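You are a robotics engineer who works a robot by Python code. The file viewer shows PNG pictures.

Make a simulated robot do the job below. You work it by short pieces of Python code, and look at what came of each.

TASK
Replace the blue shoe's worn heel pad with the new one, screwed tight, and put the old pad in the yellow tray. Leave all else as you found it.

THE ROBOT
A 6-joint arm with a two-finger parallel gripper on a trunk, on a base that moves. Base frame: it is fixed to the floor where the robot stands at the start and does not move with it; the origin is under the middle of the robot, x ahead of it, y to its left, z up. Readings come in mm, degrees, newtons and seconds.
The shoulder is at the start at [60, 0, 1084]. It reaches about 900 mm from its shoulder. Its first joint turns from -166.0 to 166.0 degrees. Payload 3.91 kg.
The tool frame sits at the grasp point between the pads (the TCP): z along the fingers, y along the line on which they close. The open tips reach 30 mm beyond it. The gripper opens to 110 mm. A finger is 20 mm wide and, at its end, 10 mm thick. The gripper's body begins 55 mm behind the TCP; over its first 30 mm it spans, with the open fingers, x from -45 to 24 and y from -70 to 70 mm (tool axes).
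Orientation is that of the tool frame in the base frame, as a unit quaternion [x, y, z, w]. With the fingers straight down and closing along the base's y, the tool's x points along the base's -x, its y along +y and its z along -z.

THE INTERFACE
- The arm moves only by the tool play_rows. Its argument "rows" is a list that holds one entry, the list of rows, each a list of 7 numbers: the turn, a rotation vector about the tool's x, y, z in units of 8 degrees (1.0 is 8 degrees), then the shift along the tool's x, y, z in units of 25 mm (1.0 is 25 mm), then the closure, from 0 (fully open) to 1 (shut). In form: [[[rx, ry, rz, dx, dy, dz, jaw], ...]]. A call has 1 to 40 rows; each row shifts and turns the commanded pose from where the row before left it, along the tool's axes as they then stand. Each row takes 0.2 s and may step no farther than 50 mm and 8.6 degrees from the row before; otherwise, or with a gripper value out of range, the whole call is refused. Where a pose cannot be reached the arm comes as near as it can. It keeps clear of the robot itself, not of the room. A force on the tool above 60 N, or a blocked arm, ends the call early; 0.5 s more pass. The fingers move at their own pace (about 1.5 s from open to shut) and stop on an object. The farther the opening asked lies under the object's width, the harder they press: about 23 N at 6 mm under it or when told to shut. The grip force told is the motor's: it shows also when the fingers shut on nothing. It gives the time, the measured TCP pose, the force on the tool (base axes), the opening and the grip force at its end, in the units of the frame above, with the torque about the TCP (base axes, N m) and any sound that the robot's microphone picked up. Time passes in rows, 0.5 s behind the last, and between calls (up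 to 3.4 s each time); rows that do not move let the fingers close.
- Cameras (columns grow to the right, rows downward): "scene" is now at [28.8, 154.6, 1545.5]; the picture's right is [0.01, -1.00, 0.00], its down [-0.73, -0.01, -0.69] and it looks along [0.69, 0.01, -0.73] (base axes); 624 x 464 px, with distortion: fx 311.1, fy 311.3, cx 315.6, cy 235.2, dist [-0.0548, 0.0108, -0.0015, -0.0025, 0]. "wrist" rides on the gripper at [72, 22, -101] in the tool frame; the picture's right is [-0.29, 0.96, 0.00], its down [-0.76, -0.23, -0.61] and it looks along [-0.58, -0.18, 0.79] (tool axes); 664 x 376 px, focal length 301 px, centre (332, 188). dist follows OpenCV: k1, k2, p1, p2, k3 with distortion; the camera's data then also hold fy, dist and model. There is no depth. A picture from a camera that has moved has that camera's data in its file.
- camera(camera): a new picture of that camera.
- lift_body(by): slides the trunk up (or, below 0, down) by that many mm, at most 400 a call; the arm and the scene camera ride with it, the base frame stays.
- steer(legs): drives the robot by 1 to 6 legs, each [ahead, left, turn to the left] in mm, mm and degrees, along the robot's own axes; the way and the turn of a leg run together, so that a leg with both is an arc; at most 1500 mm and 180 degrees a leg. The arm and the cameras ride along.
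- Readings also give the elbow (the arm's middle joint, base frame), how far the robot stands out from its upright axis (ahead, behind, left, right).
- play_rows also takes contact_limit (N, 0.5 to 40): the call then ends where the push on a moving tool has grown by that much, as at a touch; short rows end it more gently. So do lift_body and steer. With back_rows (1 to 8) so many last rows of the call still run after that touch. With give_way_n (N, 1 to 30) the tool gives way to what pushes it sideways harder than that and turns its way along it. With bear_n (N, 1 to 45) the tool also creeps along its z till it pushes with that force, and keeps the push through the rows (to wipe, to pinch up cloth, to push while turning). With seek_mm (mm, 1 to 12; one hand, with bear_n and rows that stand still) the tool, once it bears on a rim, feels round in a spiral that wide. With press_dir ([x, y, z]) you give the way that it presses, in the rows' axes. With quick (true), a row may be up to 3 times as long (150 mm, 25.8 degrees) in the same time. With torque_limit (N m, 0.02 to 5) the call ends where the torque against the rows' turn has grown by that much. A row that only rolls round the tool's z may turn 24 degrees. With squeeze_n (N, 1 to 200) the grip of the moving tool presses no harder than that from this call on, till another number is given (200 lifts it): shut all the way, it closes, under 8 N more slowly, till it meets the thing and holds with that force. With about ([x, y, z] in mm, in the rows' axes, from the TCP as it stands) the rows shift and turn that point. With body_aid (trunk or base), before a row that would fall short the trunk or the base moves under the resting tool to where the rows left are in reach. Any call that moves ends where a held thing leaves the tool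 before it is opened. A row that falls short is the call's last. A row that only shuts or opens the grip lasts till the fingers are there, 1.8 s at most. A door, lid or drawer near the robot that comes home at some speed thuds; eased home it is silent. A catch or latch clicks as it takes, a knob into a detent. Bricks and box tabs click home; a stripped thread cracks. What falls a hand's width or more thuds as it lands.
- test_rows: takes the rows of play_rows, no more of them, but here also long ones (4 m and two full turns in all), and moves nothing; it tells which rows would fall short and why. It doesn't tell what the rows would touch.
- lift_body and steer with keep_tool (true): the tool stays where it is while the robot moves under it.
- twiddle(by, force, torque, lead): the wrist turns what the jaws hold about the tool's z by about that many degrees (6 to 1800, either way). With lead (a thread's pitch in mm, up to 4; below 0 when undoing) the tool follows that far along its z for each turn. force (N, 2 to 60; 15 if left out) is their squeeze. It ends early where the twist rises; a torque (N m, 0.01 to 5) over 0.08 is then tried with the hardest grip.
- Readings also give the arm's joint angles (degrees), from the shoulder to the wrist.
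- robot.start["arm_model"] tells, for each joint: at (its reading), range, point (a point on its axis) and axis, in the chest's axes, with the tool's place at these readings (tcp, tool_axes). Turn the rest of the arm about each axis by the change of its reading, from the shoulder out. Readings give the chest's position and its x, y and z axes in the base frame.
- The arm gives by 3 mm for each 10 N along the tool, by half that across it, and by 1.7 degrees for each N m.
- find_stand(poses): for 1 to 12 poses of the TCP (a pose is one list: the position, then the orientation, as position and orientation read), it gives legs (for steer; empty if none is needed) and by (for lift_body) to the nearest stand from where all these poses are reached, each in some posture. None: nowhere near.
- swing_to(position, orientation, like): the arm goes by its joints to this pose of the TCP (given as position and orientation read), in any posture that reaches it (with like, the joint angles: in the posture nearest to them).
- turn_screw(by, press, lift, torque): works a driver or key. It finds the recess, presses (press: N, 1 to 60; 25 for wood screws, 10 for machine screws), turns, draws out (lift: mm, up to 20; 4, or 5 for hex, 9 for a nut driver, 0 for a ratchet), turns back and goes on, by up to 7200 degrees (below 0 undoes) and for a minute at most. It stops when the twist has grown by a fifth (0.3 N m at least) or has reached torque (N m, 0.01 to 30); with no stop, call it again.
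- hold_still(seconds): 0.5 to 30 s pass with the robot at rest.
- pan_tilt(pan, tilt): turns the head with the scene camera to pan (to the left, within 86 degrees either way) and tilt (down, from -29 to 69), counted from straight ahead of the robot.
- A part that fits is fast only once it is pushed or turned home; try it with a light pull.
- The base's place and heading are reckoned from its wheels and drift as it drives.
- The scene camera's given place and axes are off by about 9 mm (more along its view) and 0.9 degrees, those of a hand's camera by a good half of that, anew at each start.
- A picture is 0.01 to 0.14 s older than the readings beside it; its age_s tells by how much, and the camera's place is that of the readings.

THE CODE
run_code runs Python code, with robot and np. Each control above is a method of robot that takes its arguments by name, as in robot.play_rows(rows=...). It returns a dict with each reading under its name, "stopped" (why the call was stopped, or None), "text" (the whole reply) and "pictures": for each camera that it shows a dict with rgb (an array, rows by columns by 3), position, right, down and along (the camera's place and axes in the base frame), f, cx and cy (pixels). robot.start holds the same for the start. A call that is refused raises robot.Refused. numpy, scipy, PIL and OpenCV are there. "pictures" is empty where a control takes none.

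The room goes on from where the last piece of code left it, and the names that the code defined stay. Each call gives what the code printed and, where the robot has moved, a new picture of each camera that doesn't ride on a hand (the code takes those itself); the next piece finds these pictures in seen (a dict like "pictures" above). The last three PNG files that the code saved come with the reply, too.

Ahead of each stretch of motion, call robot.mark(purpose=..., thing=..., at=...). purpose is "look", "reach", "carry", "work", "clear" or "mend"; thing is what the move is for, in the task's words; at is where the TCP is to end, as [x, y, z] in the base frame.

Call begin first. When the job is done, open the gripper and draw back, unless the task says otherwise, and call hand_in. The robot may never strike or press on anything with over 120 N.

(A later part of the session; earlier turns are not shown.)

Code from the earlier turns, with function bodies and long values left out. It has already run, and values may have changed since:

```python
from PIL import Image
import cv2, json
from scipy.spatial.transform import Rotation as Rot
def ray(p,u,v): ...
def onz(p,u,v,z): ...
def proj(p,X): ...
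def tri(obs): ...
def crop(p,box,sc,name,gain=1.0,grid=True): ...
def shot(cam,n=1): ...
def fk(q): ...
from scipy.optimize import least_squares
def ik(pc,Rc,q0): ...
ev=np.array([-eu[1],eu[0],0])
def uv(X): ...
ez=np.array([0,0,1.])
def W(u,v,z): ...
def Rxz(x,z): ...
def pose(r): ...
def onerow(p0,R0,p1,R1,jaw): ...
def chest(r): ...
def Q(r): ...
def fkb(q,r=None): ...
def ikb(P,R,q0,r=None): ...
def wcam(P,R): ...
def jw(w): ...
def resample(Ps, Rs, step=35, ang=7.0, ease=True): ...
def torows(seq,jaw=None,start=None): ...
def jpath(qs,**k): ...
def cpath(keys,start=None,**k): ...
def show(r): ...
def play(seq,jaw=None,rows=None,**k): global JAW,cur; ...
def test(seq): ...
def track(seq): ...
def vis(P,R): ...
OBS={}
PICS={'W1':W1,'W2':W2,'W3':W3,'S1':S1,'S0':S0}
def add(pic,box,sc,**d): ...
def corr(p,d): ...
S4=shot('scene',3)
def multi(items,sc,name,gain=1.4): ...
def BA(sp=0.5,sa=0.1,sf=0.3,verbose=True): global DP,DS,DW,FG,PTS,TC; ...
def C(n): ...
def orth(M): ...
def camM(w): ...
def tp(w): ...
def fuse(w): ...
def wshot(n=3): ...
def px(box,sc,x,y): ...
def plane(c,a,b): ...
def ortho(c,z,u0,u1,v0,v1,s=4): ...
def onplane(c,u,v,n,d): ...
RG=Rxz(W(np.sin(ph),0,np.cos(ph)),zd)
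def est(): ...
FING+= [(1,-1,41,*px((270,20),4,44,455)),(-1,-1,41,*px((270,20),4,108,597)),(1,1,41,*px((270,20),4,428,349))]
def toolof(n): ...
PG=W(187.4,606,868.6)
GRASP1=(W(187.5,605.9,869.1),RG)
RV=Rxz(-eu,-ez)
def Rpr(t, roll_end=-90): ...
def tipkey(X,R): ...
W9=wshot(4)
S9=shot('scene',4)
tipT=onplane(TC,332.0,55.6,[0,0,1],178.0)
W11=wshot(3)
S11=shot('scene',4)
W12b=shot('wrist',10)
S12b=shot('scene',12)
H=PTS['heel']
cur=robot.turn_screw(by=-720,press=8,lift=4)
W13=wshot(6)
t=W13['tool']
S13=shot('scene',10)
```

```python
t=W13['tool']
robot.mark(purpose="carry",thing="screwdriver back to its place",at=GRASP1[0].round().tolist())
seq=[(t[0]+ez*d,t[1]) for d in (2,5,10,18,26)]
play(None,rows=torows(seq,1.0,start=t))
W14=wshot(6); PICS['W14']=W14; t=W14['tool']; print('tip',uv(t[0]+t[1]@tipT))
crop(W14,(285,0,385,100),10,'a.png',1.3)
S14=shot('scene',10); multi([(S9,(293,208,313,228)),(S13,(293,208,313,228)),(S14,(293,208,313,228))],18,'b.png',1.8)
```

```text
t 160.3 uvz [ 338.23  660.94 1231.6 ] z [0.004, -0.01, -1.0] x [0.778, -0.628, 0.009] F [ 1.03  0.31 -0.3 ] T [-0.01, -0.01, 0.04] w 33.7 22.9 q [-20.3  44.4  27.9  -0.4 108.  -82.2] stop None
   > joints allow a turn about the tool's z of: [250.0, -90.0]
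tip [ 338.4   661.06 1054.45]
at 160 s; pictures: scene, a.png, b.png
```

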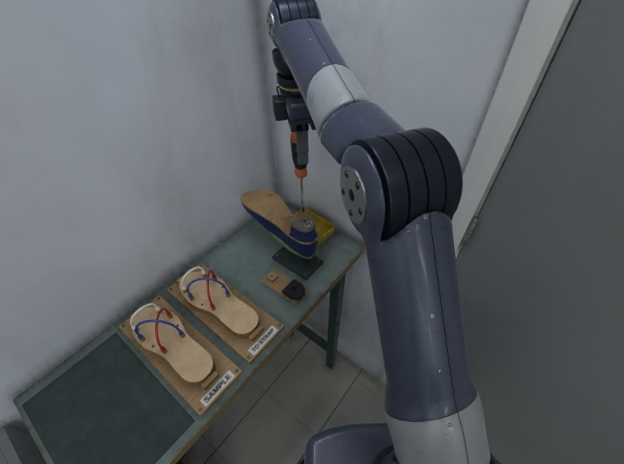

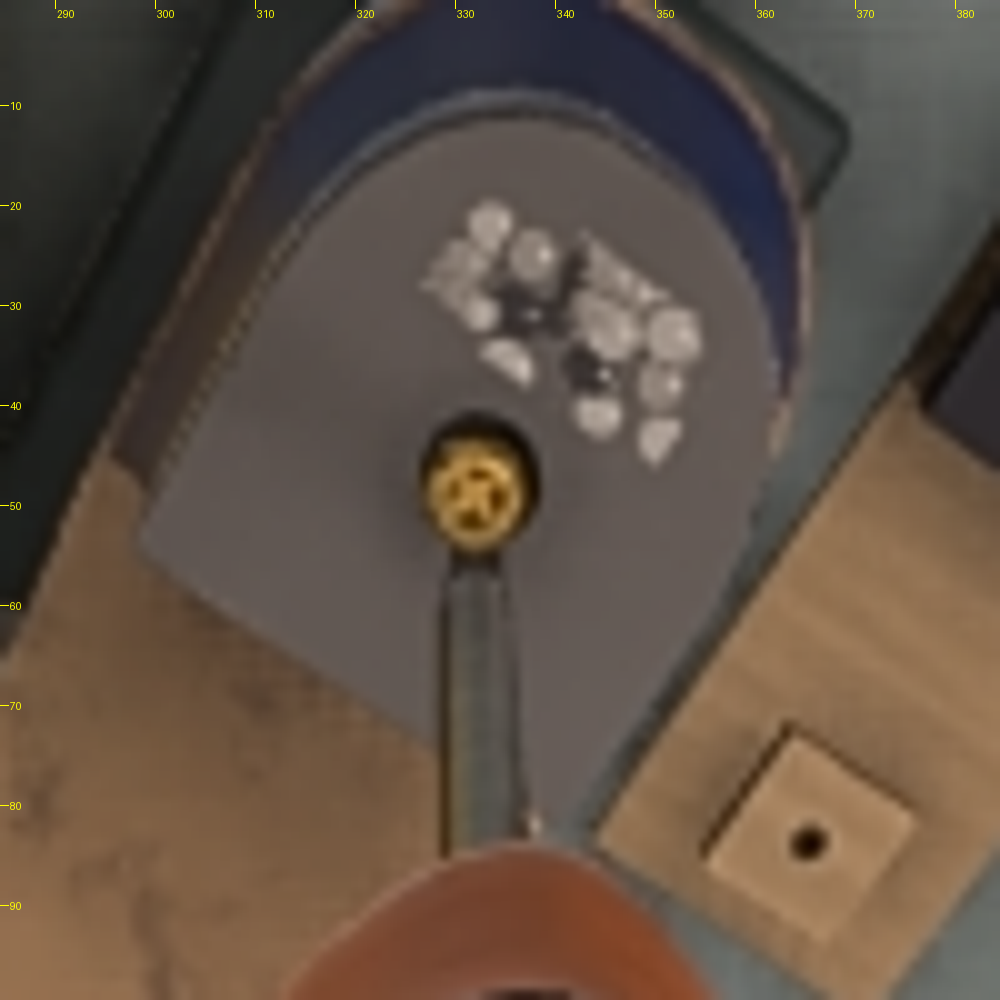

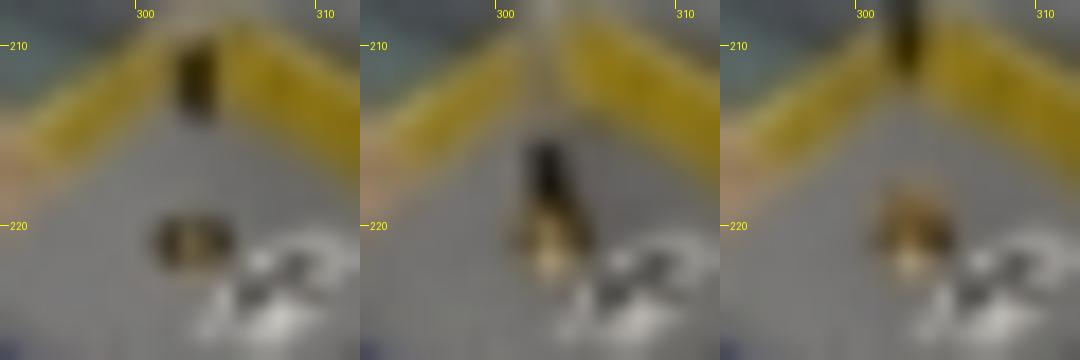

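```python
add('W14',(285,0),10,heel=(479,479),hR=(134,546),w1=(659,438),w2=(597,415),w3=(490,224),pR=(921,407),blk=(808,844),scr=(477,496),bBR=(592,847))
def rollof(R):
    M=Rxz(ev,-ez).T@R; a=np.degrees(np.arctan2(M[1,0],M[0,0])); ref=Q(cur)[5]-149
    return a+360*round((ref-a)/360)
re=rollof(W14['tool'][1]); print(re)
def drvkeys(re): return [(PG+W(0,-2,45),RG),(W(192,598,1000),Rpr(.12,re)),(W(208,600,1090),Rpr(.32,re)),(W(240,612,1170),Rpr(.56,re)),(W(285,636,1224),Rpr(.8,re))]
seq=cpath(drvkeys(re)[::-1]+[(GRASP1[0]+ez*12,RG)],start=W14['tool']); test(seq)
q=Q(cur)
for P,R in seq:
    q,e=ikb(P,R,q); print(uv(P).round(0),'tip',uv(P+R@tipT).round(0),q.round(0),round(e,1))
```

```text
-231.10866072507483
38 rows: every row is in reach
[ 334.  660. 1232.] tip [ 332.  662. 1054.] [-20.  44.  29.   1. 107. -79.] 0.0
[ 326.  656. 1232.] tip [ 319.  665. 1054.] [-20.  41.  34.   3. 104. -72.] 0.0
[ 319.  652. 1231.] tip [ 307.  668. 1054.] [-19.  39.  38.   6. 101. -66.] 0.0
[ 311.  649. 1230.] tip [ 297.  672. 1054.] [-19.  36.  42.   8.  98. -60.] 0.0
[ 304.  646. 1229.] tip [ 287.  676. 1054.] [-19.  34.  47.  10.  94. -54.] 0.0
[ 297.  642. 1227.] tip [ 279.  681. 1055.] [-18.  31.  51.  12.  91. -48.] 0.0
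[ 291.  639. 1226.] tip [ 272.  685. 1055.] [-18.  29.  55.  13.  87. -43.] 0.0
[ 285.  636. 1224.] tip [ 266.  689. 1055.] [-18.  27.  59.  15.  83. -37.] 0.0
[ 279.  633. 1221.] tip [ 255.  692. 1055.] [-17.  25.  62.  17.  81. -32.] 0.0
[ 273.  629. 1217.] tip [ 246.  695. 1053.] [-17.  24.  65.  20.  79. -27.] 0.0
[ 267.  626. 1211.] tip [ 237.  698. 1051.] [-16.  22.  69.  23.  76. -23.] 0.0
[ 262.  623. 1204.] tip [ 229.  702. 1048.] [-16.  21.  72.  25.  73. -18.] 0.0
[ 257.  620. 1197.] tip [ 223.  706. 1045.] [-15.  20.  76.  28.  69. -14.] 0.0
[ 252.  618. 1189.] tip [ 218.  709. 1041.] [-15.  18.  80.  30.  65. -10.] 0.0
[ 247.  615. 1182.] tip [ 213.  714. 1037.] [-15.  17.  84.  33.  62.  -7.] 0.0
[ 242.  613. 1174.] tip [ 210.  718. 1033.] [-15.  16.  87.  36.  58.  -3.] 0.0
[ 238.  611. 1166.] tip [ 205.  721. 1030.] [-14.  15.  91.  40.  55.  -0.] 0.0
[ 233.  609. 1158.] tip [ 198.  725. 1027.] [-14.  15.  93.  44.  53.   2.] 0.0
[ 229.  607. 1149.] tip [ 193.  728. 1024.] [-13.  15.  96.  49.  51.   3.] 0.0
[ 225.  606. 1140.] tip [ 188.  732. 1020.] [-13.  15.  99.  54.  49.   4.] 0.0
[ 221.  604. 1131.] tip [ 184.  735. 1016.] [-13.  15. 102.  60.  46.   4.] 0.0
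[ 217.  603. 1121.] tip [ 182.  739. 1012.] [-13.  15. 105.  66.  44.   4.] 0.0
[ 214.  601. 1110.] tip [ 180.  743. 1007.] [-13.  16. 108.  73.  43.   3.] 0.0
[ 211.  601. 1100.] tip [ 180.  746. 1002.] [-13.  17. 111.  81.  41.   2.] 0.0
[ 208.  600. 1089.] tip [180. 750. 997.] [-13.  18. 114.  89.  40.  -0.] 0.0
[ 205.  600. 1078.] tip [176. 753. 993.] [-13.  20. 116.  97.  42.  -2.] 0.0
[ 202.  599. 1067.] tip [174. 756. 989.] [-13.  22. 117. 104.  44.  -4.] 0.0
[ 200.  599. 1056.] tip [172. 759. 984.] [-13.  25. 119. 111.  47.  -6.] 0.0
[ 198.  598. 1044.] tip [172. 762. 979.] [-13.  28. 121. 117.  50.  -7.] 0.0
[ 196.  598. 1031.] tip [173. 765. 973.] [-14.  31. 122. 124.  54.  -7.] 0.0
[ 194.  598. 1017.] tip [174. 767. 965.] [-14.  35. 123. 129.  59.  -7.] 0.0
[ 192.  598. 1002.] tip [177. 769. 957.] [-15.  39. 124. 134.  63.  -6.] 0.0
[191. 598. 986.] tip [177. 772. 947.] [-15.  45. 124. 137.  69.  -4.] 0.0
[189. 600. 967.] tip [177. 775. 936.] [-16.  50. 123. 140.  75.  -2.] 0.0
[188. 601. 946.] tip [179. 778. 922.] [-17.  57. 122. 142.  81.   1.] 0.0
[188. 603. 926.] tip [181. 780. 908.] [-17.  62. 120. 144.  87.   5.] 0.0
[187. 605. 898.] tip [184. 782. 885.] [-18.  69. 117. 146.  91.   7.] 0.0
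[188. 606. 881.] tip [184. 783. 868.] [-18.  72. 115. 146.  92.   6.] 0.0
at 160 s; pictures: scene
```

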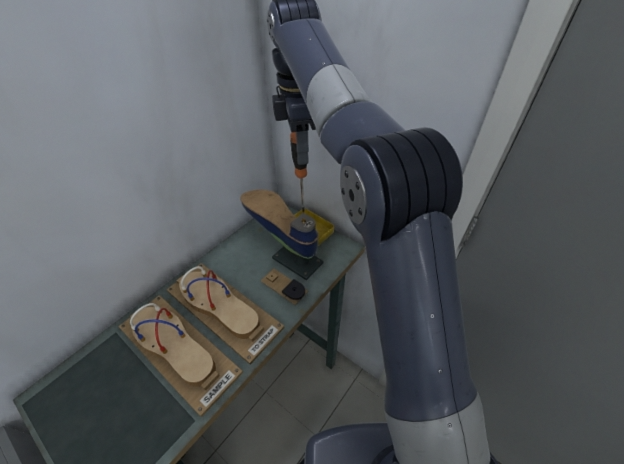

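```python
seq=cpath(drvkeys(re)[::-1]+[(GRASP1[0]+ez*14,RG)],start=W14['tool'],ang=8.3)
play(None,rows=torows(seq,1.0,start=W14['tool']))
W15=wshot(3); PICS['W15']=W15; t=W15['tool']; print(uv(t[0]),'tip',uv(t[0]+t[1]@tipT),np.degrees(Rot.from_matrix(RG.T@t[1]).as_rotvec()))
crop(W15,(0,0,664,376),1.6,'a.png',1.3); crop(W15,(380,10,640,200),4,'b.png',2.0)
for n in ('blk','bBL','bBR','pL','pR','pad','bFR','kBL','kFL'): print(n,((proj(C('W15'),PTS[n])[0]+.5-[380,10])*4).round(0))
```

```text
t 167.1 uvz [185.75 606.57 883.2 ] z [-0.016, 0.998, -0.068] x [0.175, 0.07, 0.982] F [ 0.06  0.56 -0.5 ] T [-0.06, 0.03, 0.0] w 33.7 23.3 q [-18.7  71.8 115.5 146.5  92.4   6. ] stop None
   > joints allow a turn about the tool's z of: [160.0, -170.0]
[185.28 605.66 883.5 ] tip [181.61 783.18 870.88] [-0.04  0.2   0.06]
blk [233. 224.]
bBL [ 54. 297.]
bBR [371. 144.]
pL [161. 420.]
pR [617. 216.]
pad [475. 419.]
bFR [984. 593.]
kBL [137. 233.]
kFL [180. 294.]
at 167 s; pictures: scene, a.png, b.png
```

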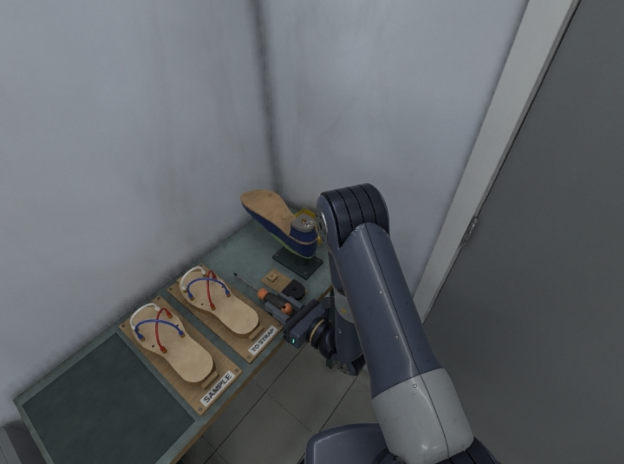

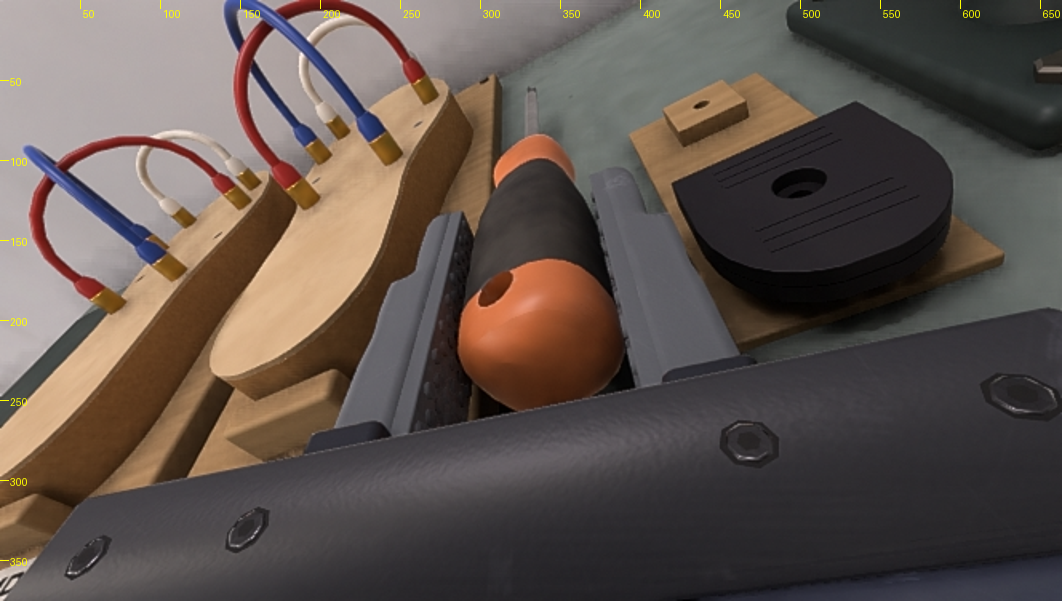

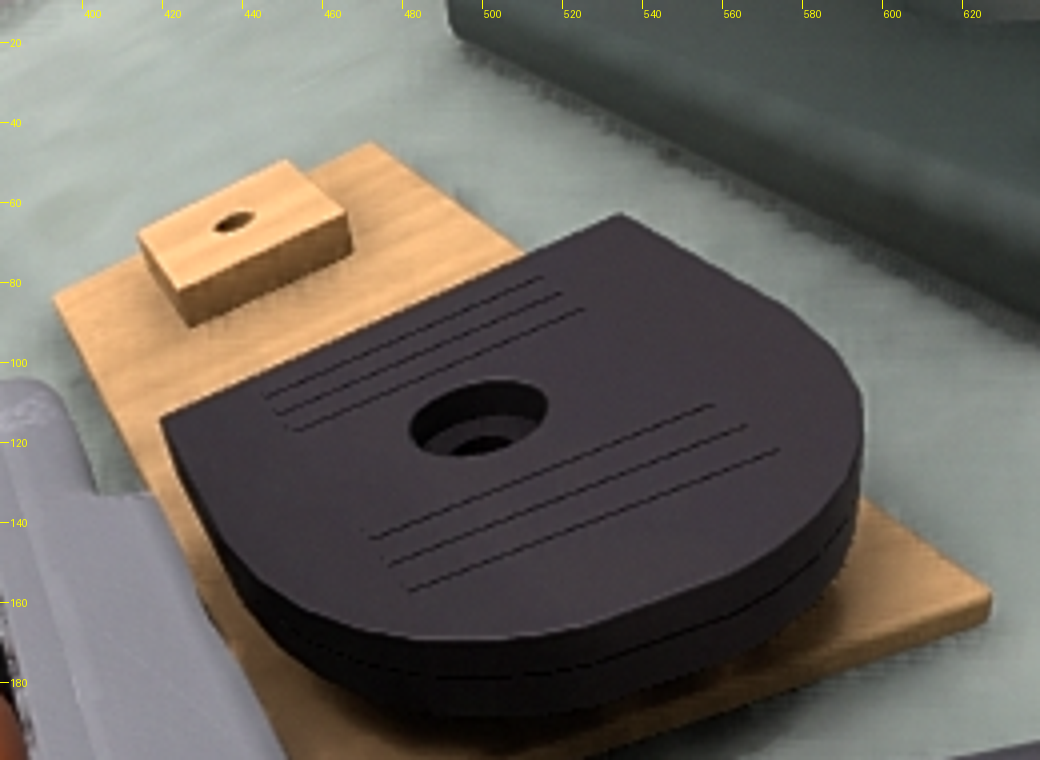

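```python
add('W15',(380,10),4,blk=(234,222),bBL=(52,297),bBR=(373,141),pL=(160,418),pR=(620,212),pad=(479,417),bFR=(994,594),kBL=(136,233),kFL=(178,290))
def locate(n,names=None):
    # refine one picture's pose on the known landmarks
    ns=[k[1] for k in OBS if k[0]==n and k[1] in PTS and (names is None or k[1] in names)]
    def f(d): return np.r_[d/np.array([.5]*3+[.12]*3),(proj(corr(corr(PICS[n],DW),d),[PTS[k] for k in ns])-np.array([OBS[(n,k)] for k in ns])).ravel()/.35]
    s=least_squares(f,np.zeros(6),loss='soft_l1',f_scale=2); DP[n]=s.x; print(n,'dp',s.x,'rms',np.sqrt(np.mean((s.fun[6:]*.35)**2)).round(2)); return toolof(n)
t=locate('W15'); print(uv(t[0]))
PP=W(187.6,605.9,868.6)
seq=cpath([(PP+3*ez,RG)],start=t,step=5,ease=False)+[(PP+1.5*ez,RG),(PP,RG)]
play(None,rows=torows(seq,1.0,start=t),contact_limit=3)
```

```text
W15 dp [ 0.32 -0.11  1.23  0.01  0.03  0.01] rms 0.25
[185.31 606.67 882.69]
t 168.3 uvz [187.25 604.69 868.9 ] z [-0.018, 0.997, -0.07] x [0.174, 0.072, 0.982] F [ 0.22 -0.59 -0.4 ] T [-0.01, 0.01, -0.03] w 33.7 22.9 q [-18.2  74.2 114.1 145.9  93.    5.4] stop None
   > joints allow a turn about the tool's z of: [160.0, -170.0]
at 168 s; pictures: scene
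```

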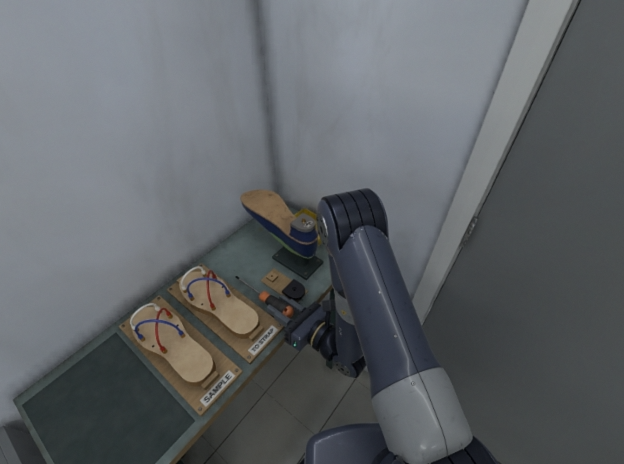

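```python
robot.mark(purpose="clear",thing="screwdriver",at=(PP+ez*45).round().tolist())
play(None,rows=[[0,0,0,0,0,0,jw(41)]])
W16=wshot(3); PICS['W16']=W16; print(uv(W16['tool'][0]))
crop(W16,(0,0,664,376),1.6,'a.png',1.3)
BA(sp=.45,sa=.11,verbose=False); print(DW,FG,[(n,uv(PTS[n])) for n in ('heel','hL','hR','pad','pL','pR','blk')])
Image.fromarray(np.hstack([ortho(C(n),880,370,550,630,840,2) for n in ('W2','W8','W9')])).save('b.png')
Image.fromarray(np.hstack([ortho(C(n),1000,260,420,590,910,2) for n in ('W8','W9','W11')])).save('c.png')
```

```text
t 168.9 uvz [189.36 605.1  869.8 ] z [-0.019, 0.997, -0.07] x [0.173, 0.072, 0.982] F [0.17 0.27 0.  ] T [-0.01, 0.0, -0.01] w 40.7 0.0 q [-18.   74.1 114.1 145.8  92.8   5.5] stop None
   > mean force: [-0.38, 0.43, -0.17]
   > joints allow a turn about the tool's z of: [160.0, -170.0]
[188.8  604.74 869.81]
[-1.61  2.07 15.07 -0.04  0.32 -0.06 -0.13] [-0.33  0.86 -1.14] [('heel', array([ 336.7 ,  660.  , 1023.63])), ('hL', array([ 311.8 ,  681.42, 1023.27])), ('hR', array([ 360.2 ,  683.09, 1024.45])), ('pad', array([248.02, 621.42, 870.77])), ('pL', array([223.08, 643.22, 870.73])), ('pR', array([271.41, 644.53, 870.87])), ('blk', array([245.58, 701.73, 860.77]))]
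at 169 s; pictures: scene, a.png, b.png, c.png
```

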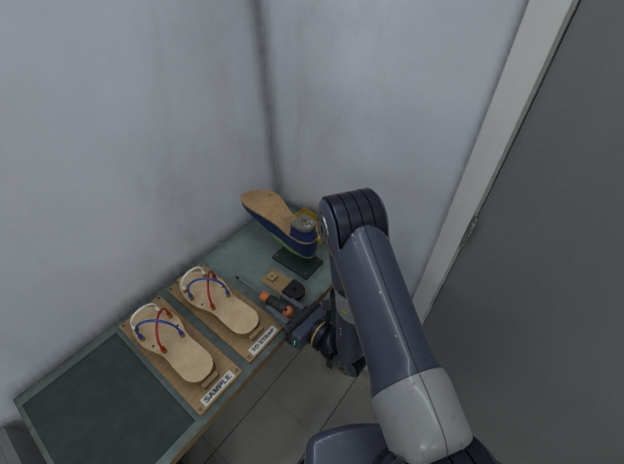

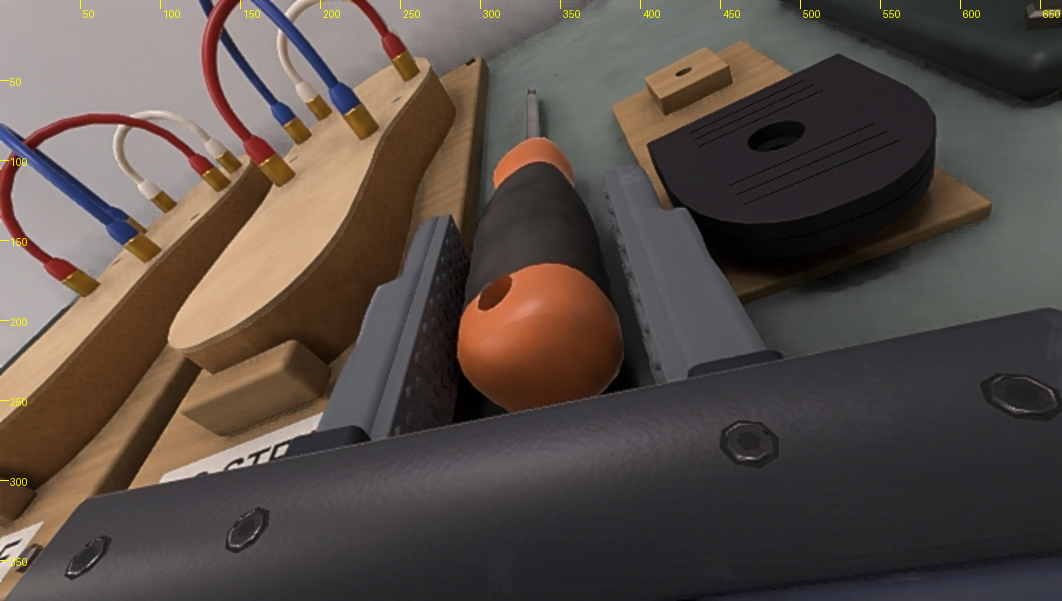

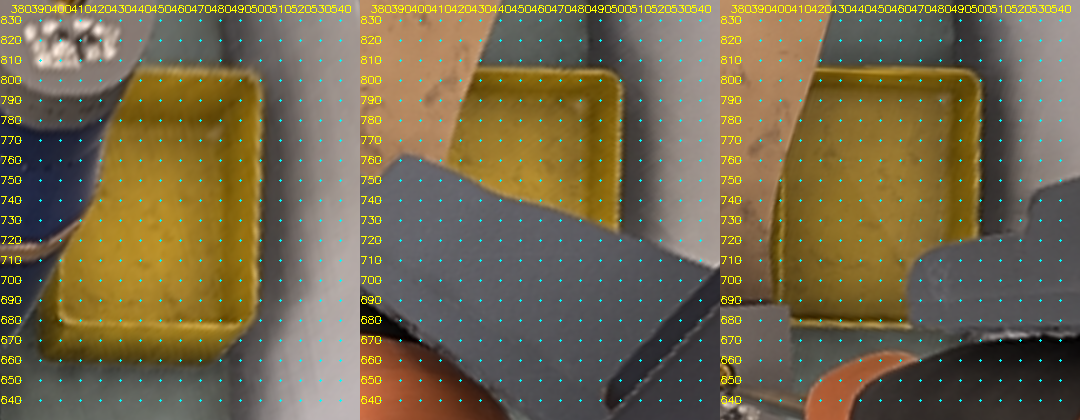

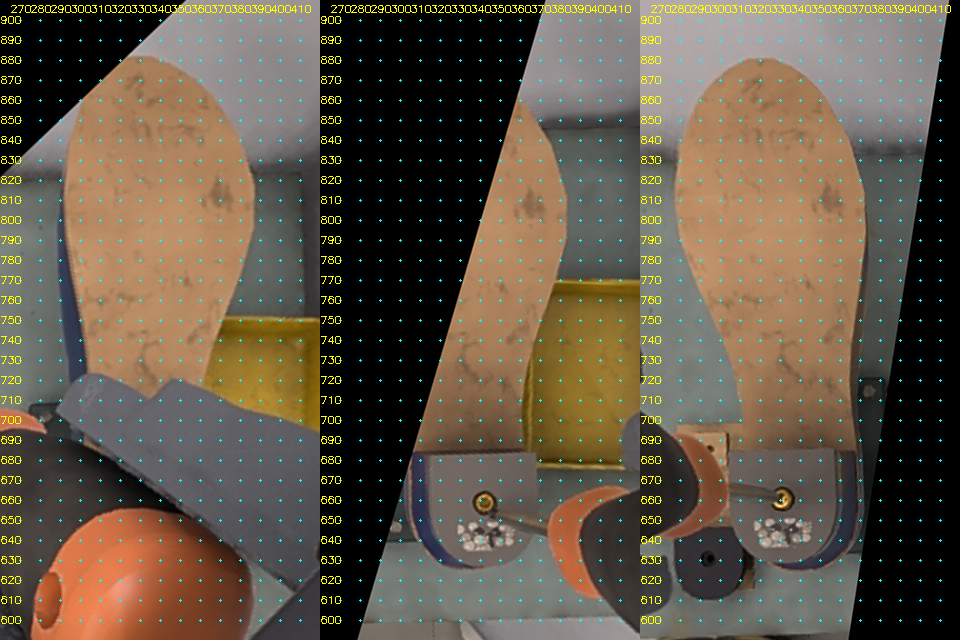

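```python
for n,l in (('W2',[(152,35),(215,58),(287,86)]),('W9',[(180,186),(280,151),(375,118),(418,102)]),('W1',[(550,76),(610,100),(655,117)])):
    print(n,[uv(onz(C(n),*px((0,0),1.6,*a),0)).round(0).tolist() for a in l])
print('corner',[(uv(x[0]),x[1]) for x in [tri([(C('W8'),*px((0,0),1.6,818,155)),(C('W9'),*px((0,0),1.6,853,127)),(C('W2'),*px((260,160),7,712,518))])]])
def overlay(S,T,box,sc,name):
    c=corr(S,DS); crop(S,box,sc,name,2.0); im=np.array(Image.open(name))
    def L(a,b,col):
        q=(proj(c,[T[0]+T[1]@np.array(a,float),T[0]+T[1]@np.array(b,float)])+.5-np.array(box[:2]))*sc; cv2.line(im,tuple(q[0].astype(int)),tuple(q[1].astype(int)),col,1)
    for z in (-55,-85):
        cs=[(-45,-70,z),(24,-70,z),(24,70,z),(-45,70,z)]
        for i in range(4): L(cs[i],cs[(i+1)%4],(255,0,0) if z==-55 else (0,255,0))
    L((0,0,30),(0,0,-205),(0,255,255)); Image.fromarray(im).save(name)
overlay(S9,toolof('W9'),(235,40,345,175),7,'a.png'); overlay(S11,toolof('W11'),(240,50,345,180),7,'b.png'); overlay(S4,toolof('W4'),(260,270,390,390),7,'c.png')
```

```text
W2 [[535.0, 389.0, 0.0], [521.0, 487.0, 0.0], [506.0, 618.0, 0.0]]
W9 [[549.0, -467.0, 0.0], [541.0, -129.0, 0.0], [535.0, 166.0, 0.0], [530.0, 294.0, 0.0]]
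W1 [[522.0, 395.0, 0.0], [516.0, 563.0, 0.0], [509.0, 694.0, 0.0]]
corner [(array([505.72, 935.34, 840.27]), [2.52, 1.2, 1.33])]
at 169 s; pictures: a.png, b.png, c.png
```

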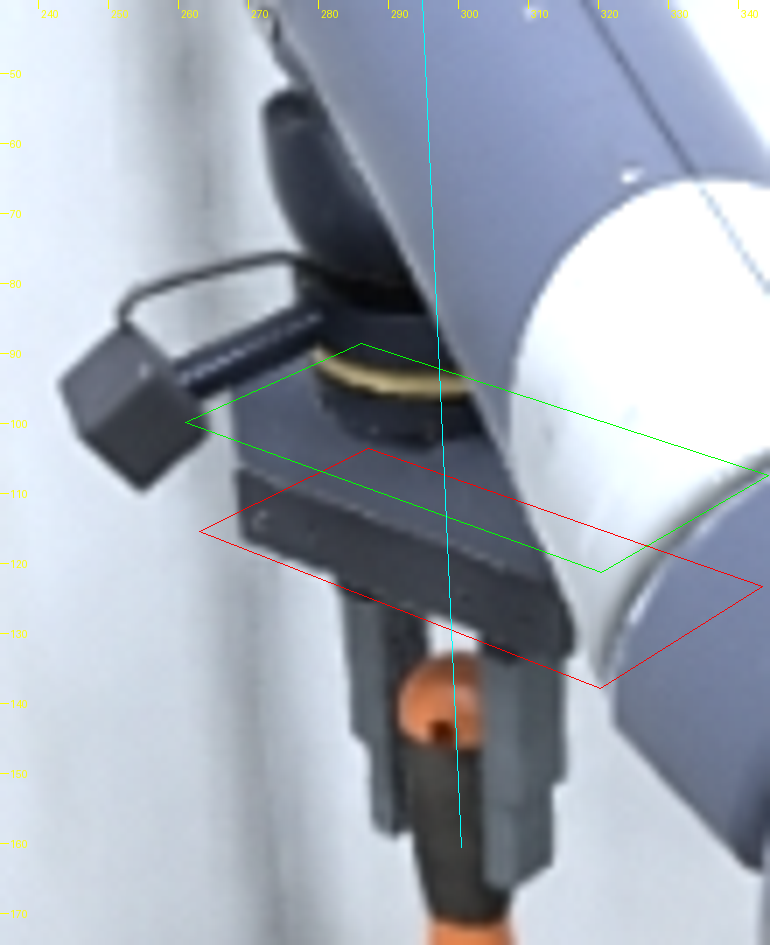

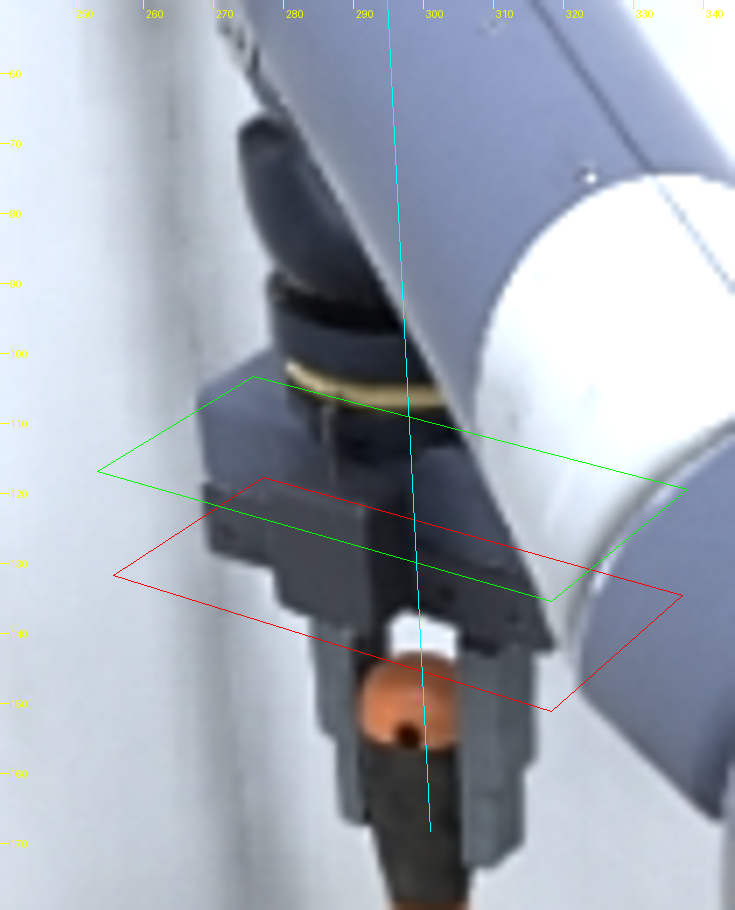

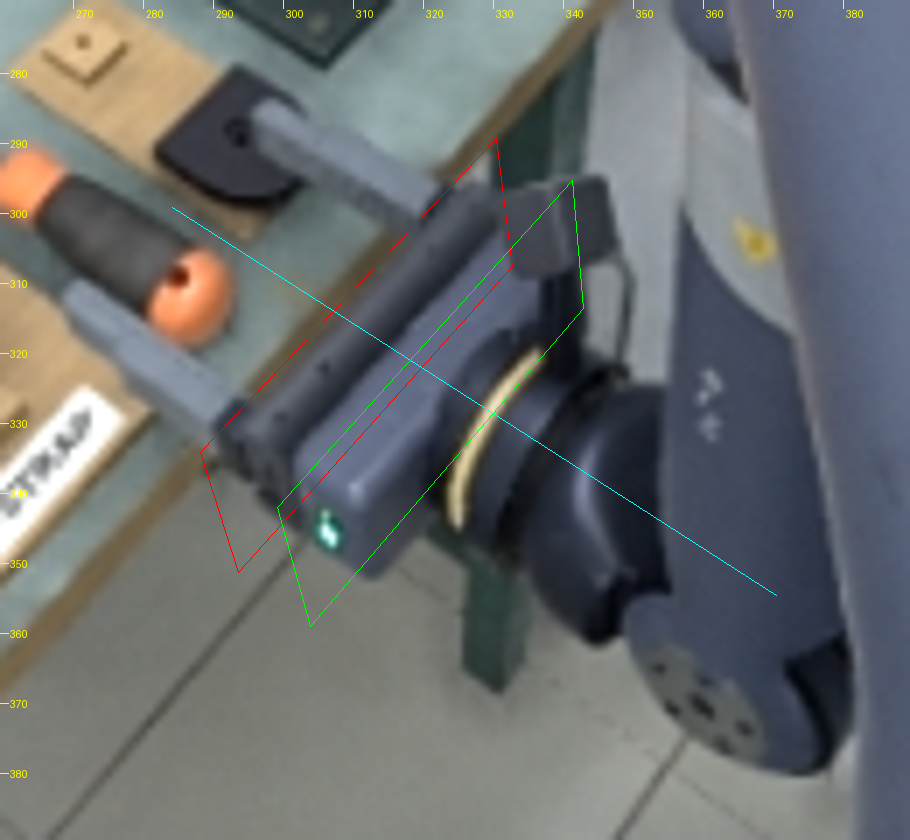

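```python
def Rdn(a):  # fingers down; a = turn to the left (deg) from camera-on-the-left
    return Rot.from_rotvec([0,0,np.radians(a)]).as_matrix()@RV
RS=Rdn(1.6); H=PTS['heel'].copy(); TIPZ=29.5
t=W16['tool']
PS=H+ez*(TIPZ+1.0)
keys=[(t[0]+W(0,-2,45),RG),(W(194,600,980),Rpr(.18)),(W(218,607,1050),Rpr(.5)),(W(272,632,1088),Rpr(.8)),(PS+ez*22,RS)]
seq=cpath(keys,start=t,ang=8); test(seq); track(seq)
rows=torows(seq,jw(41),start=t)
for r_ in rows[4:]: r_[6]=jw(24)
play(None,rows=rows[:2]) if False else None
robot.mark(purpose="reach",thing="heel screw",at=PS.round().tolist())
play(None,rows=rows)
W17=wshot(4); PICS['W17']=W17; print(uv(W17['tool'][0]))
crop(W17,(0,0,664,376),1.6,'a.png',1.3); crop(W17,(260,50,420,200),6.5,'b.png',1.4)
for n in ('heel','hL','hR','w1','w2','w3'): print(n,((proj(C('W17'),PTS[n])[0]+.5-[260,50])*6.5).round(0))
```

```text
19 rows: every row is in reach
[189. 604. 886.] [-0.02  1.   -0.07] [-18.  71. 116. 146.  92.   6.] 0.0
[189. 603. 918.] [-0.02  1.   -0.08] [-17.  64. 119. 145.  88.   7.] 0.0
[190. 601. 941.] [-0.06  0.98 -0.17] [-16.  56. 121. 141.  78.   6.] 0.0
[192. 600. 962.] [-0.09  0.96 -0.25] [-15.  48. 122. 136.  68.   6.] 0.0
[194. 600. 981.] [-0.11  0.94 -0.34] [-15.  41. 122. 131.  58.   8.] 0.0
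[197. 600. 997.] [-0.15  0.9  -0.42] [-14.  35. 120. 121.  50.  13.] 0.0
[ 201.  601. 1012.] [-0.17  0.85 -0.5 ] [-14.  30. 117. 109.  43.  21.] 0.0
[ 206.  603. 1026.] [-0.18  0.8  -0.57] [-14.  27. 114.  94.  39.  31.] 0.0
[ 211.  605. 1039.] [-0.19  0.74 -0.65] [-15.  24. 110.  78.  37.  42.] 0.0
[ 218.  607. 1049.] [-0.18  0.67 -0.71] [-15.  23. 106.  63.  38.  53.] 0.0
[ 225.  610. 1060.] [-0.19  0.6  -0.78] [-16.  23. 101.  49.  41.  61.] 0.0
[ 235.  614. 1070.] [-0.18  0.53 -0.83] [-17.  24.  95.  38.  46.  67.] 0.0
[ 247.  620. 1080.] [-0.16  0.45 -0.88] [-17.  25.  89.  29.  52.  70.] 0.0
[ 260.  626. 1086.] [-0.14  0.37 -0.92] [-18.  27.  83.  22.  57.  71.] 0.0
[ 274.  633. 1088.] [-0.1   0.28 -0.95] [-19.  30.  78.  16.  62.  70.] 0.0
[ 289.  640. 1087.] [-0.09  0.2  -0.98] [-19.  34.  71.  11.  68.  67.] 0.0
[ 307.  647. 1085.] [-0.06  0.12 -0.99] [-20.  38.  65.   7.  73.  64.] 0.0
[ 326.  656. 1080.] [-0.02  0.04 -1.  ] [-20.  42.  58.   2.  79.  60.] 0.0
[ 337.  660. 1076.] [-0. -0. -1.] [-20.  45.  54.   0.  81.  57.] 0.0
t 173.3 uvz [ 338.36  660.14 1073.9 ] z [-0.005, -0.004, -1.0] x [-1.0, -0.028, 0.005] F [-0.25  0.31  0.2 ] T [0.02, 0.0, 0.0] w 23.8 0.0 q [-20.   44.8  54.5   0.3  80.8  57.1] stop None
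   > joints allow a turn about the tool's z of: [110.0, -230.0]
[ 337.87  660.2  1073.64]
heel [477. 445.]
hL [687.  33.]
hR [824. 641.]
w1 [277. 351.]
w2 [320. 416.]
w3 [300. 627.]
at 173 s; pictures: scene, a.png, b.png
```

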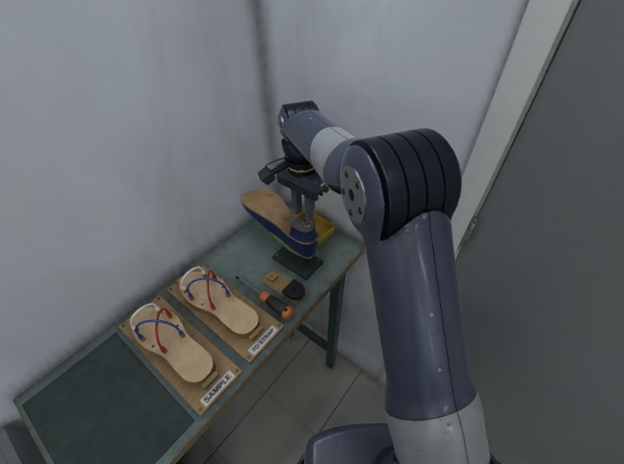

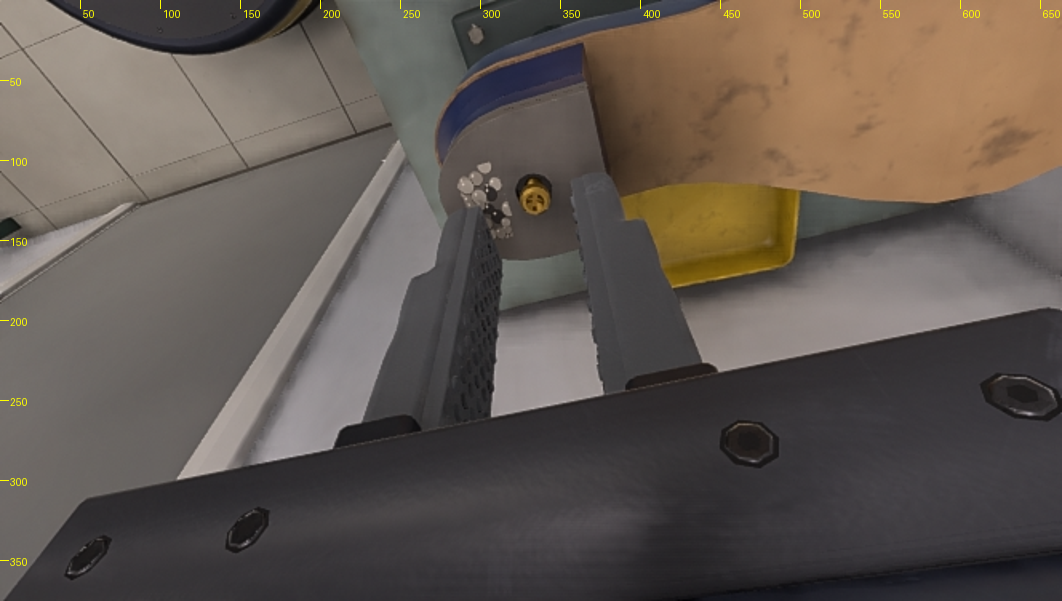

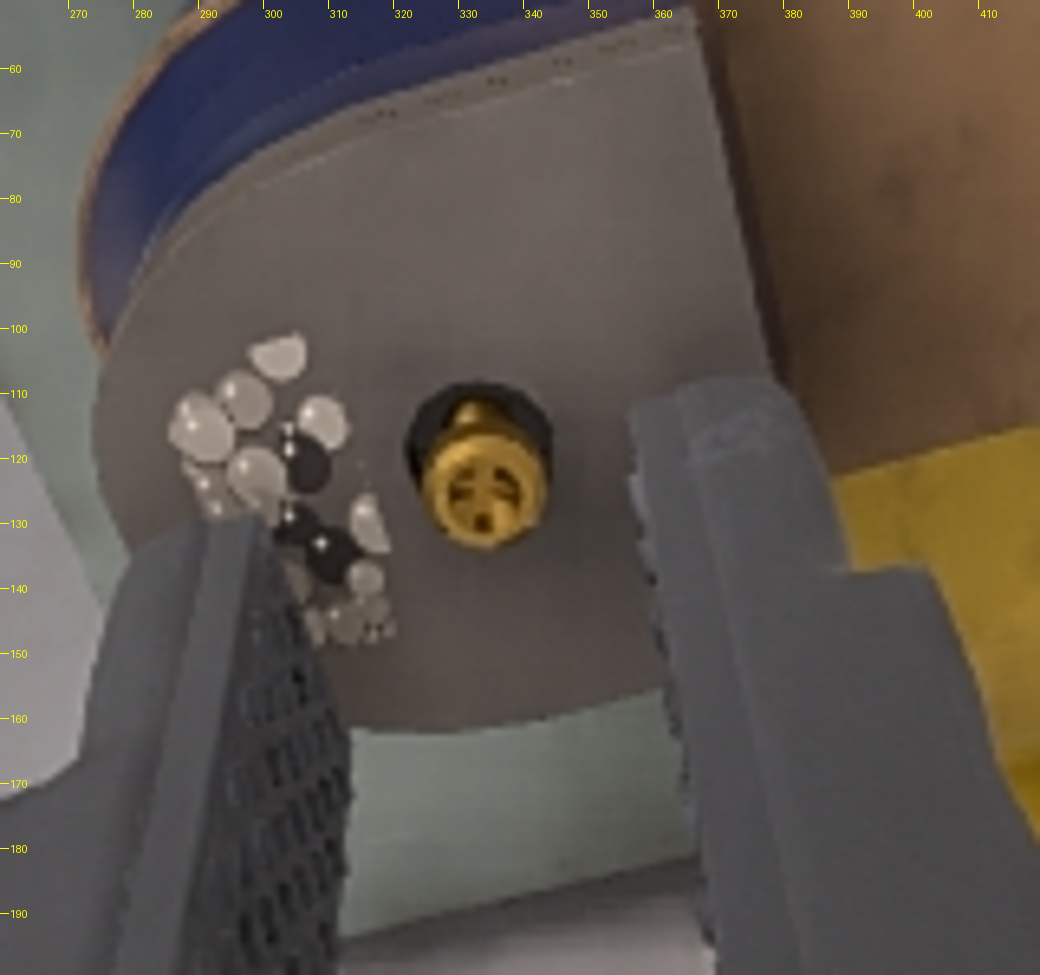

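```python
add('W17',(260,50),6.5,heel=(479,449),hL=(694,43),w1=(280,357),w2=(323,422),scr=(484,500)); add('W17',(0,0),1.6,sFL=(475,35))
FING+= [(1,-1,23.8,*px((260,50),6.5,258,513)),(-1,-1,23.8,*px((260,50),6.5,355,745)),(1,1,23.8,*px((260,50),6.5,630,402))]
BA(sp=.45,sa=.11,verbose=False); print(DW,FG,[(n,uv(PTS[n])) for n in ('heel','hL','hR','scr','w1','w2')])
t=toolof('W17'); print(uv(t[0]),DP['W17']); c=C('W17')
for z in (1027,1029,1031): print(z,uv(onz(c,*OBS[('W17','scr')],z)),uv(onz(C('W14'),*OBS[('W14','scr')],z)),'head dia',np.linalg.norm(onz(c,*px((260,50),6.5,421,487),z)-onz(c,*px((260,50),6.5,548,487),z)))
print('shank',np.linalg.norm(onz(c,*px((260,50),6.5,453,418),1021)-onz(c,*px((260,50),6.5,510,418),1021)))
for dz in (0,6,8,10): print(dz,(proj(c,PTS['hL']-ez*dz)[0]+.5-[260,50])*6.5)
```

```text
[-1.67  1.98 15.14 -0.05  0.33 -0.04 -0.13] [-0.31  0.86 -0.99] [('heel', array([ 336.72,  660.04, 1023.56])), ('hL', array([ 312.05,  681.6 , 1023.28])), ('hR', array([ 360.25,  683.12, 1024.45])), ('scr', array([ 337.23,  660.2 , 1031.39])), ('w1', array([ 325.36,  647.8 , 1024.6 ])), ('w2', array([ 331.03,  649.32, 1024.61]))]
[ 337.53  660.11 1073.45] [-0.22 -0.37 -0.04 -0.01  0.02  0.01]
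1027 [ 339.29  659.71 1027.  ] [ 336.61  660.88 1027.  ] head dia 9.633668626326205
1029 [ 338.35  659.95 1029.  ] [ 336.87  660.53 1029.  ] head dia 9.493175388506033
1031 [ 337.42  660.18 1031.  ] [ 337.13  660.19 1031.  ] head dia 9.352682150685805
shank 4.411092270976246
0 [693.22  41.95]
6 [685.48  20.12]
8 [683.02  13.17]
10 [680.61   6.39]
at 173 s; pictures: none, as the robot has not moved
```

```python
PS=W(337.0,660.1,1055.2)
seq=cpath([(PS+4*ez,RS)],start=t,step=5,ease=False)+[(PS+2*ez,RS),(PS,RS)]
play(None,rows=torows(seq,jw(16),start=t),contact_limit=3)
W18=wshot(3); PICS['W18']=W18; print(uv(W18['tool'][0]))
crop(W18,(270,80,400,200),8,'a.png',1.5)
```

```text
t 174.7 uvz [ 336.74  661.53 1057.8 ] z [-0.001, 0.002, -1.0] x [-1.0, -0.028, 0.001] F [-0.2   0.09  0.6 ] T [0.02, 0.01, 0.01] w 15.6 0.0 q [-20.3  45.4  56.4   0.   78.   57.4] stop None
   > joints allow a turn about the tool's z of: [110.0, -230.0]
[ 336.13  661.38 1057.58]
at 175 s; pictures: scene, a.png
```

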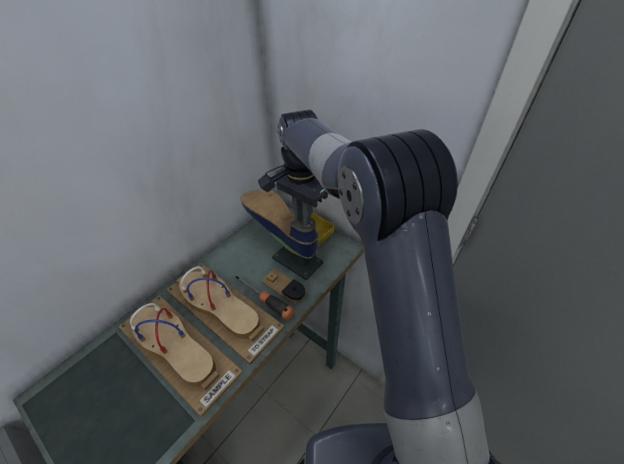

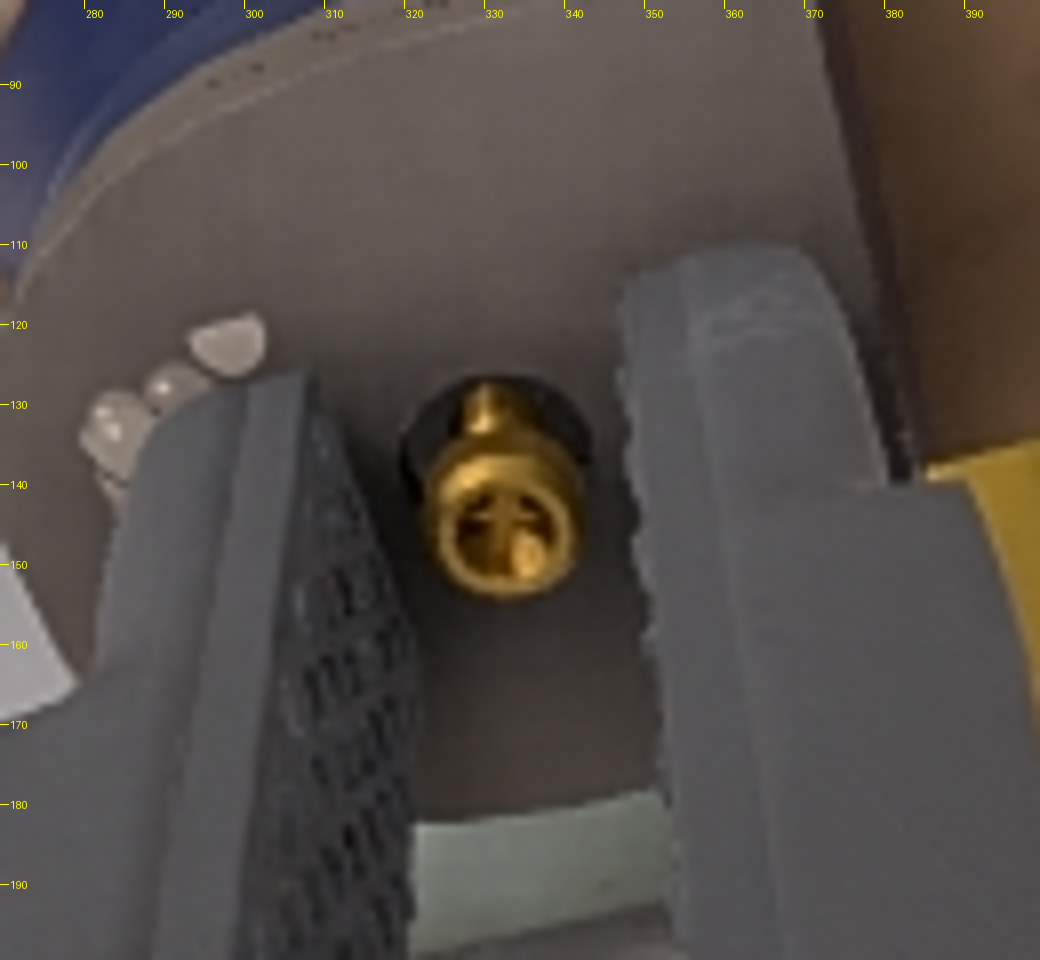

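```python
crop(W18,(250,20,420,130),6,'a.png',1.5)
add('W18',(270,80),8,w1=(229,343),scr=(507,535))
t=locate('W18'); print(uv(t[0]))
for n in ('heel','hL','sFL','scr','w1'): print(n,((proj(C('W18'),PTS[n])[0]+.5-[250,20])*6).round(0))
print('screw top in tool',t[1].T@(PTS['scr']-t[0]), [onplane(TC,*OBS[('W18','scr')],[0,0,1],z) for z in (24,26.3)])
```

```text
W18 dp [-0.28 -0.25  0.08  0.03 -0.03  0.01] rms 0.19
[ 335.84  661.09 1057.32]
heel [494. 705.]
hL [709. 308.]
sFL [260.  41.]
scr [498. 761.]
w1 [293. 617.]
screw top in tool [-1.37 -0.97 25.93] [array([-0.37, -0.55, 24.  ]), array([-1.63, -0.91, 26.3 ])]
at 175 s; pictures: a.png
```

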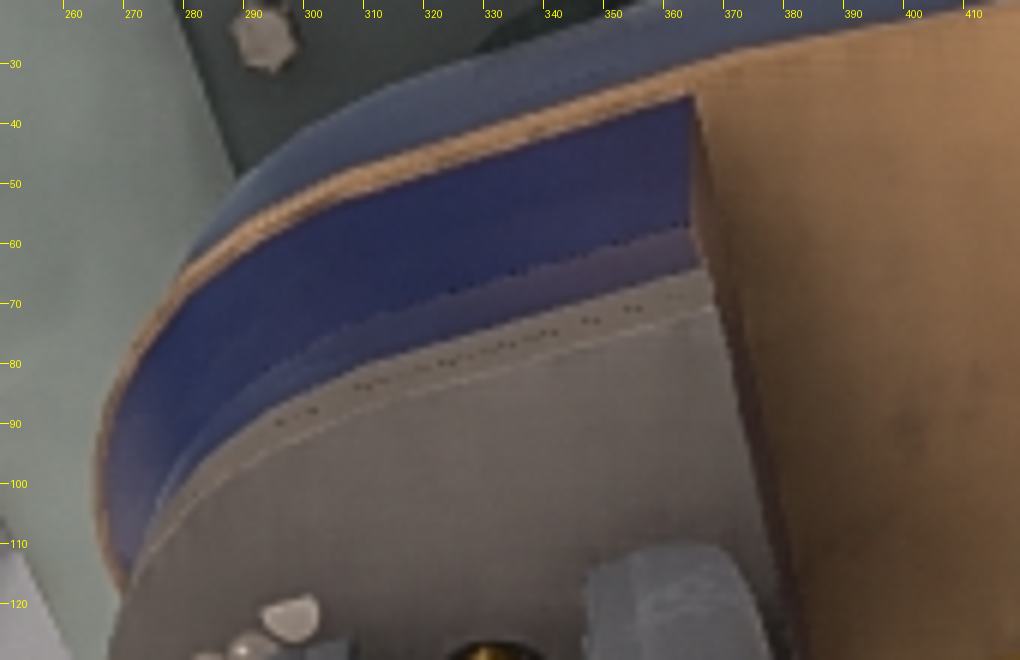

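```python
add('W18',(250,20),6,hL=(716,308),sFL=(266,41)); t=locate('W18'); print(uv(t[0]))
rows=torows([(PS,RS)],jw(16),start=t)+[[0,0,0,0,0,0,1.0]]
play(None,rows=rows,squeeze_n=15)
W19=wshot(3); PICS['W19']=W19; print(uv(W19['tool'][0]))
crop(W19,(270,80,400,200),8,'a.png',1.5)
```

```text
W18 dp [-0.27 -0.26  0.32  0.06 -0.1  -0.13] rms 0.31
[ 335.9   660.94 1057.09]
t 175.7 uvz [ 337.16  659.56 1054.2 ] z [0.007, 0.005, -1.0] x [-1.0, -0.028, -0.007] F [-0.28  0.03  0.  ] T [0.01, 0.0, 0.03] w 8.1 17.4 q [-20.2  45.3  57.   -0.2  77.3  57.4] stop None
   > joints allow a turn about the tool's z of: [110.0, -230.0]
[ 337.18  660.03 1054.2 ]
at 176 s; pictures: scene, a.png
```

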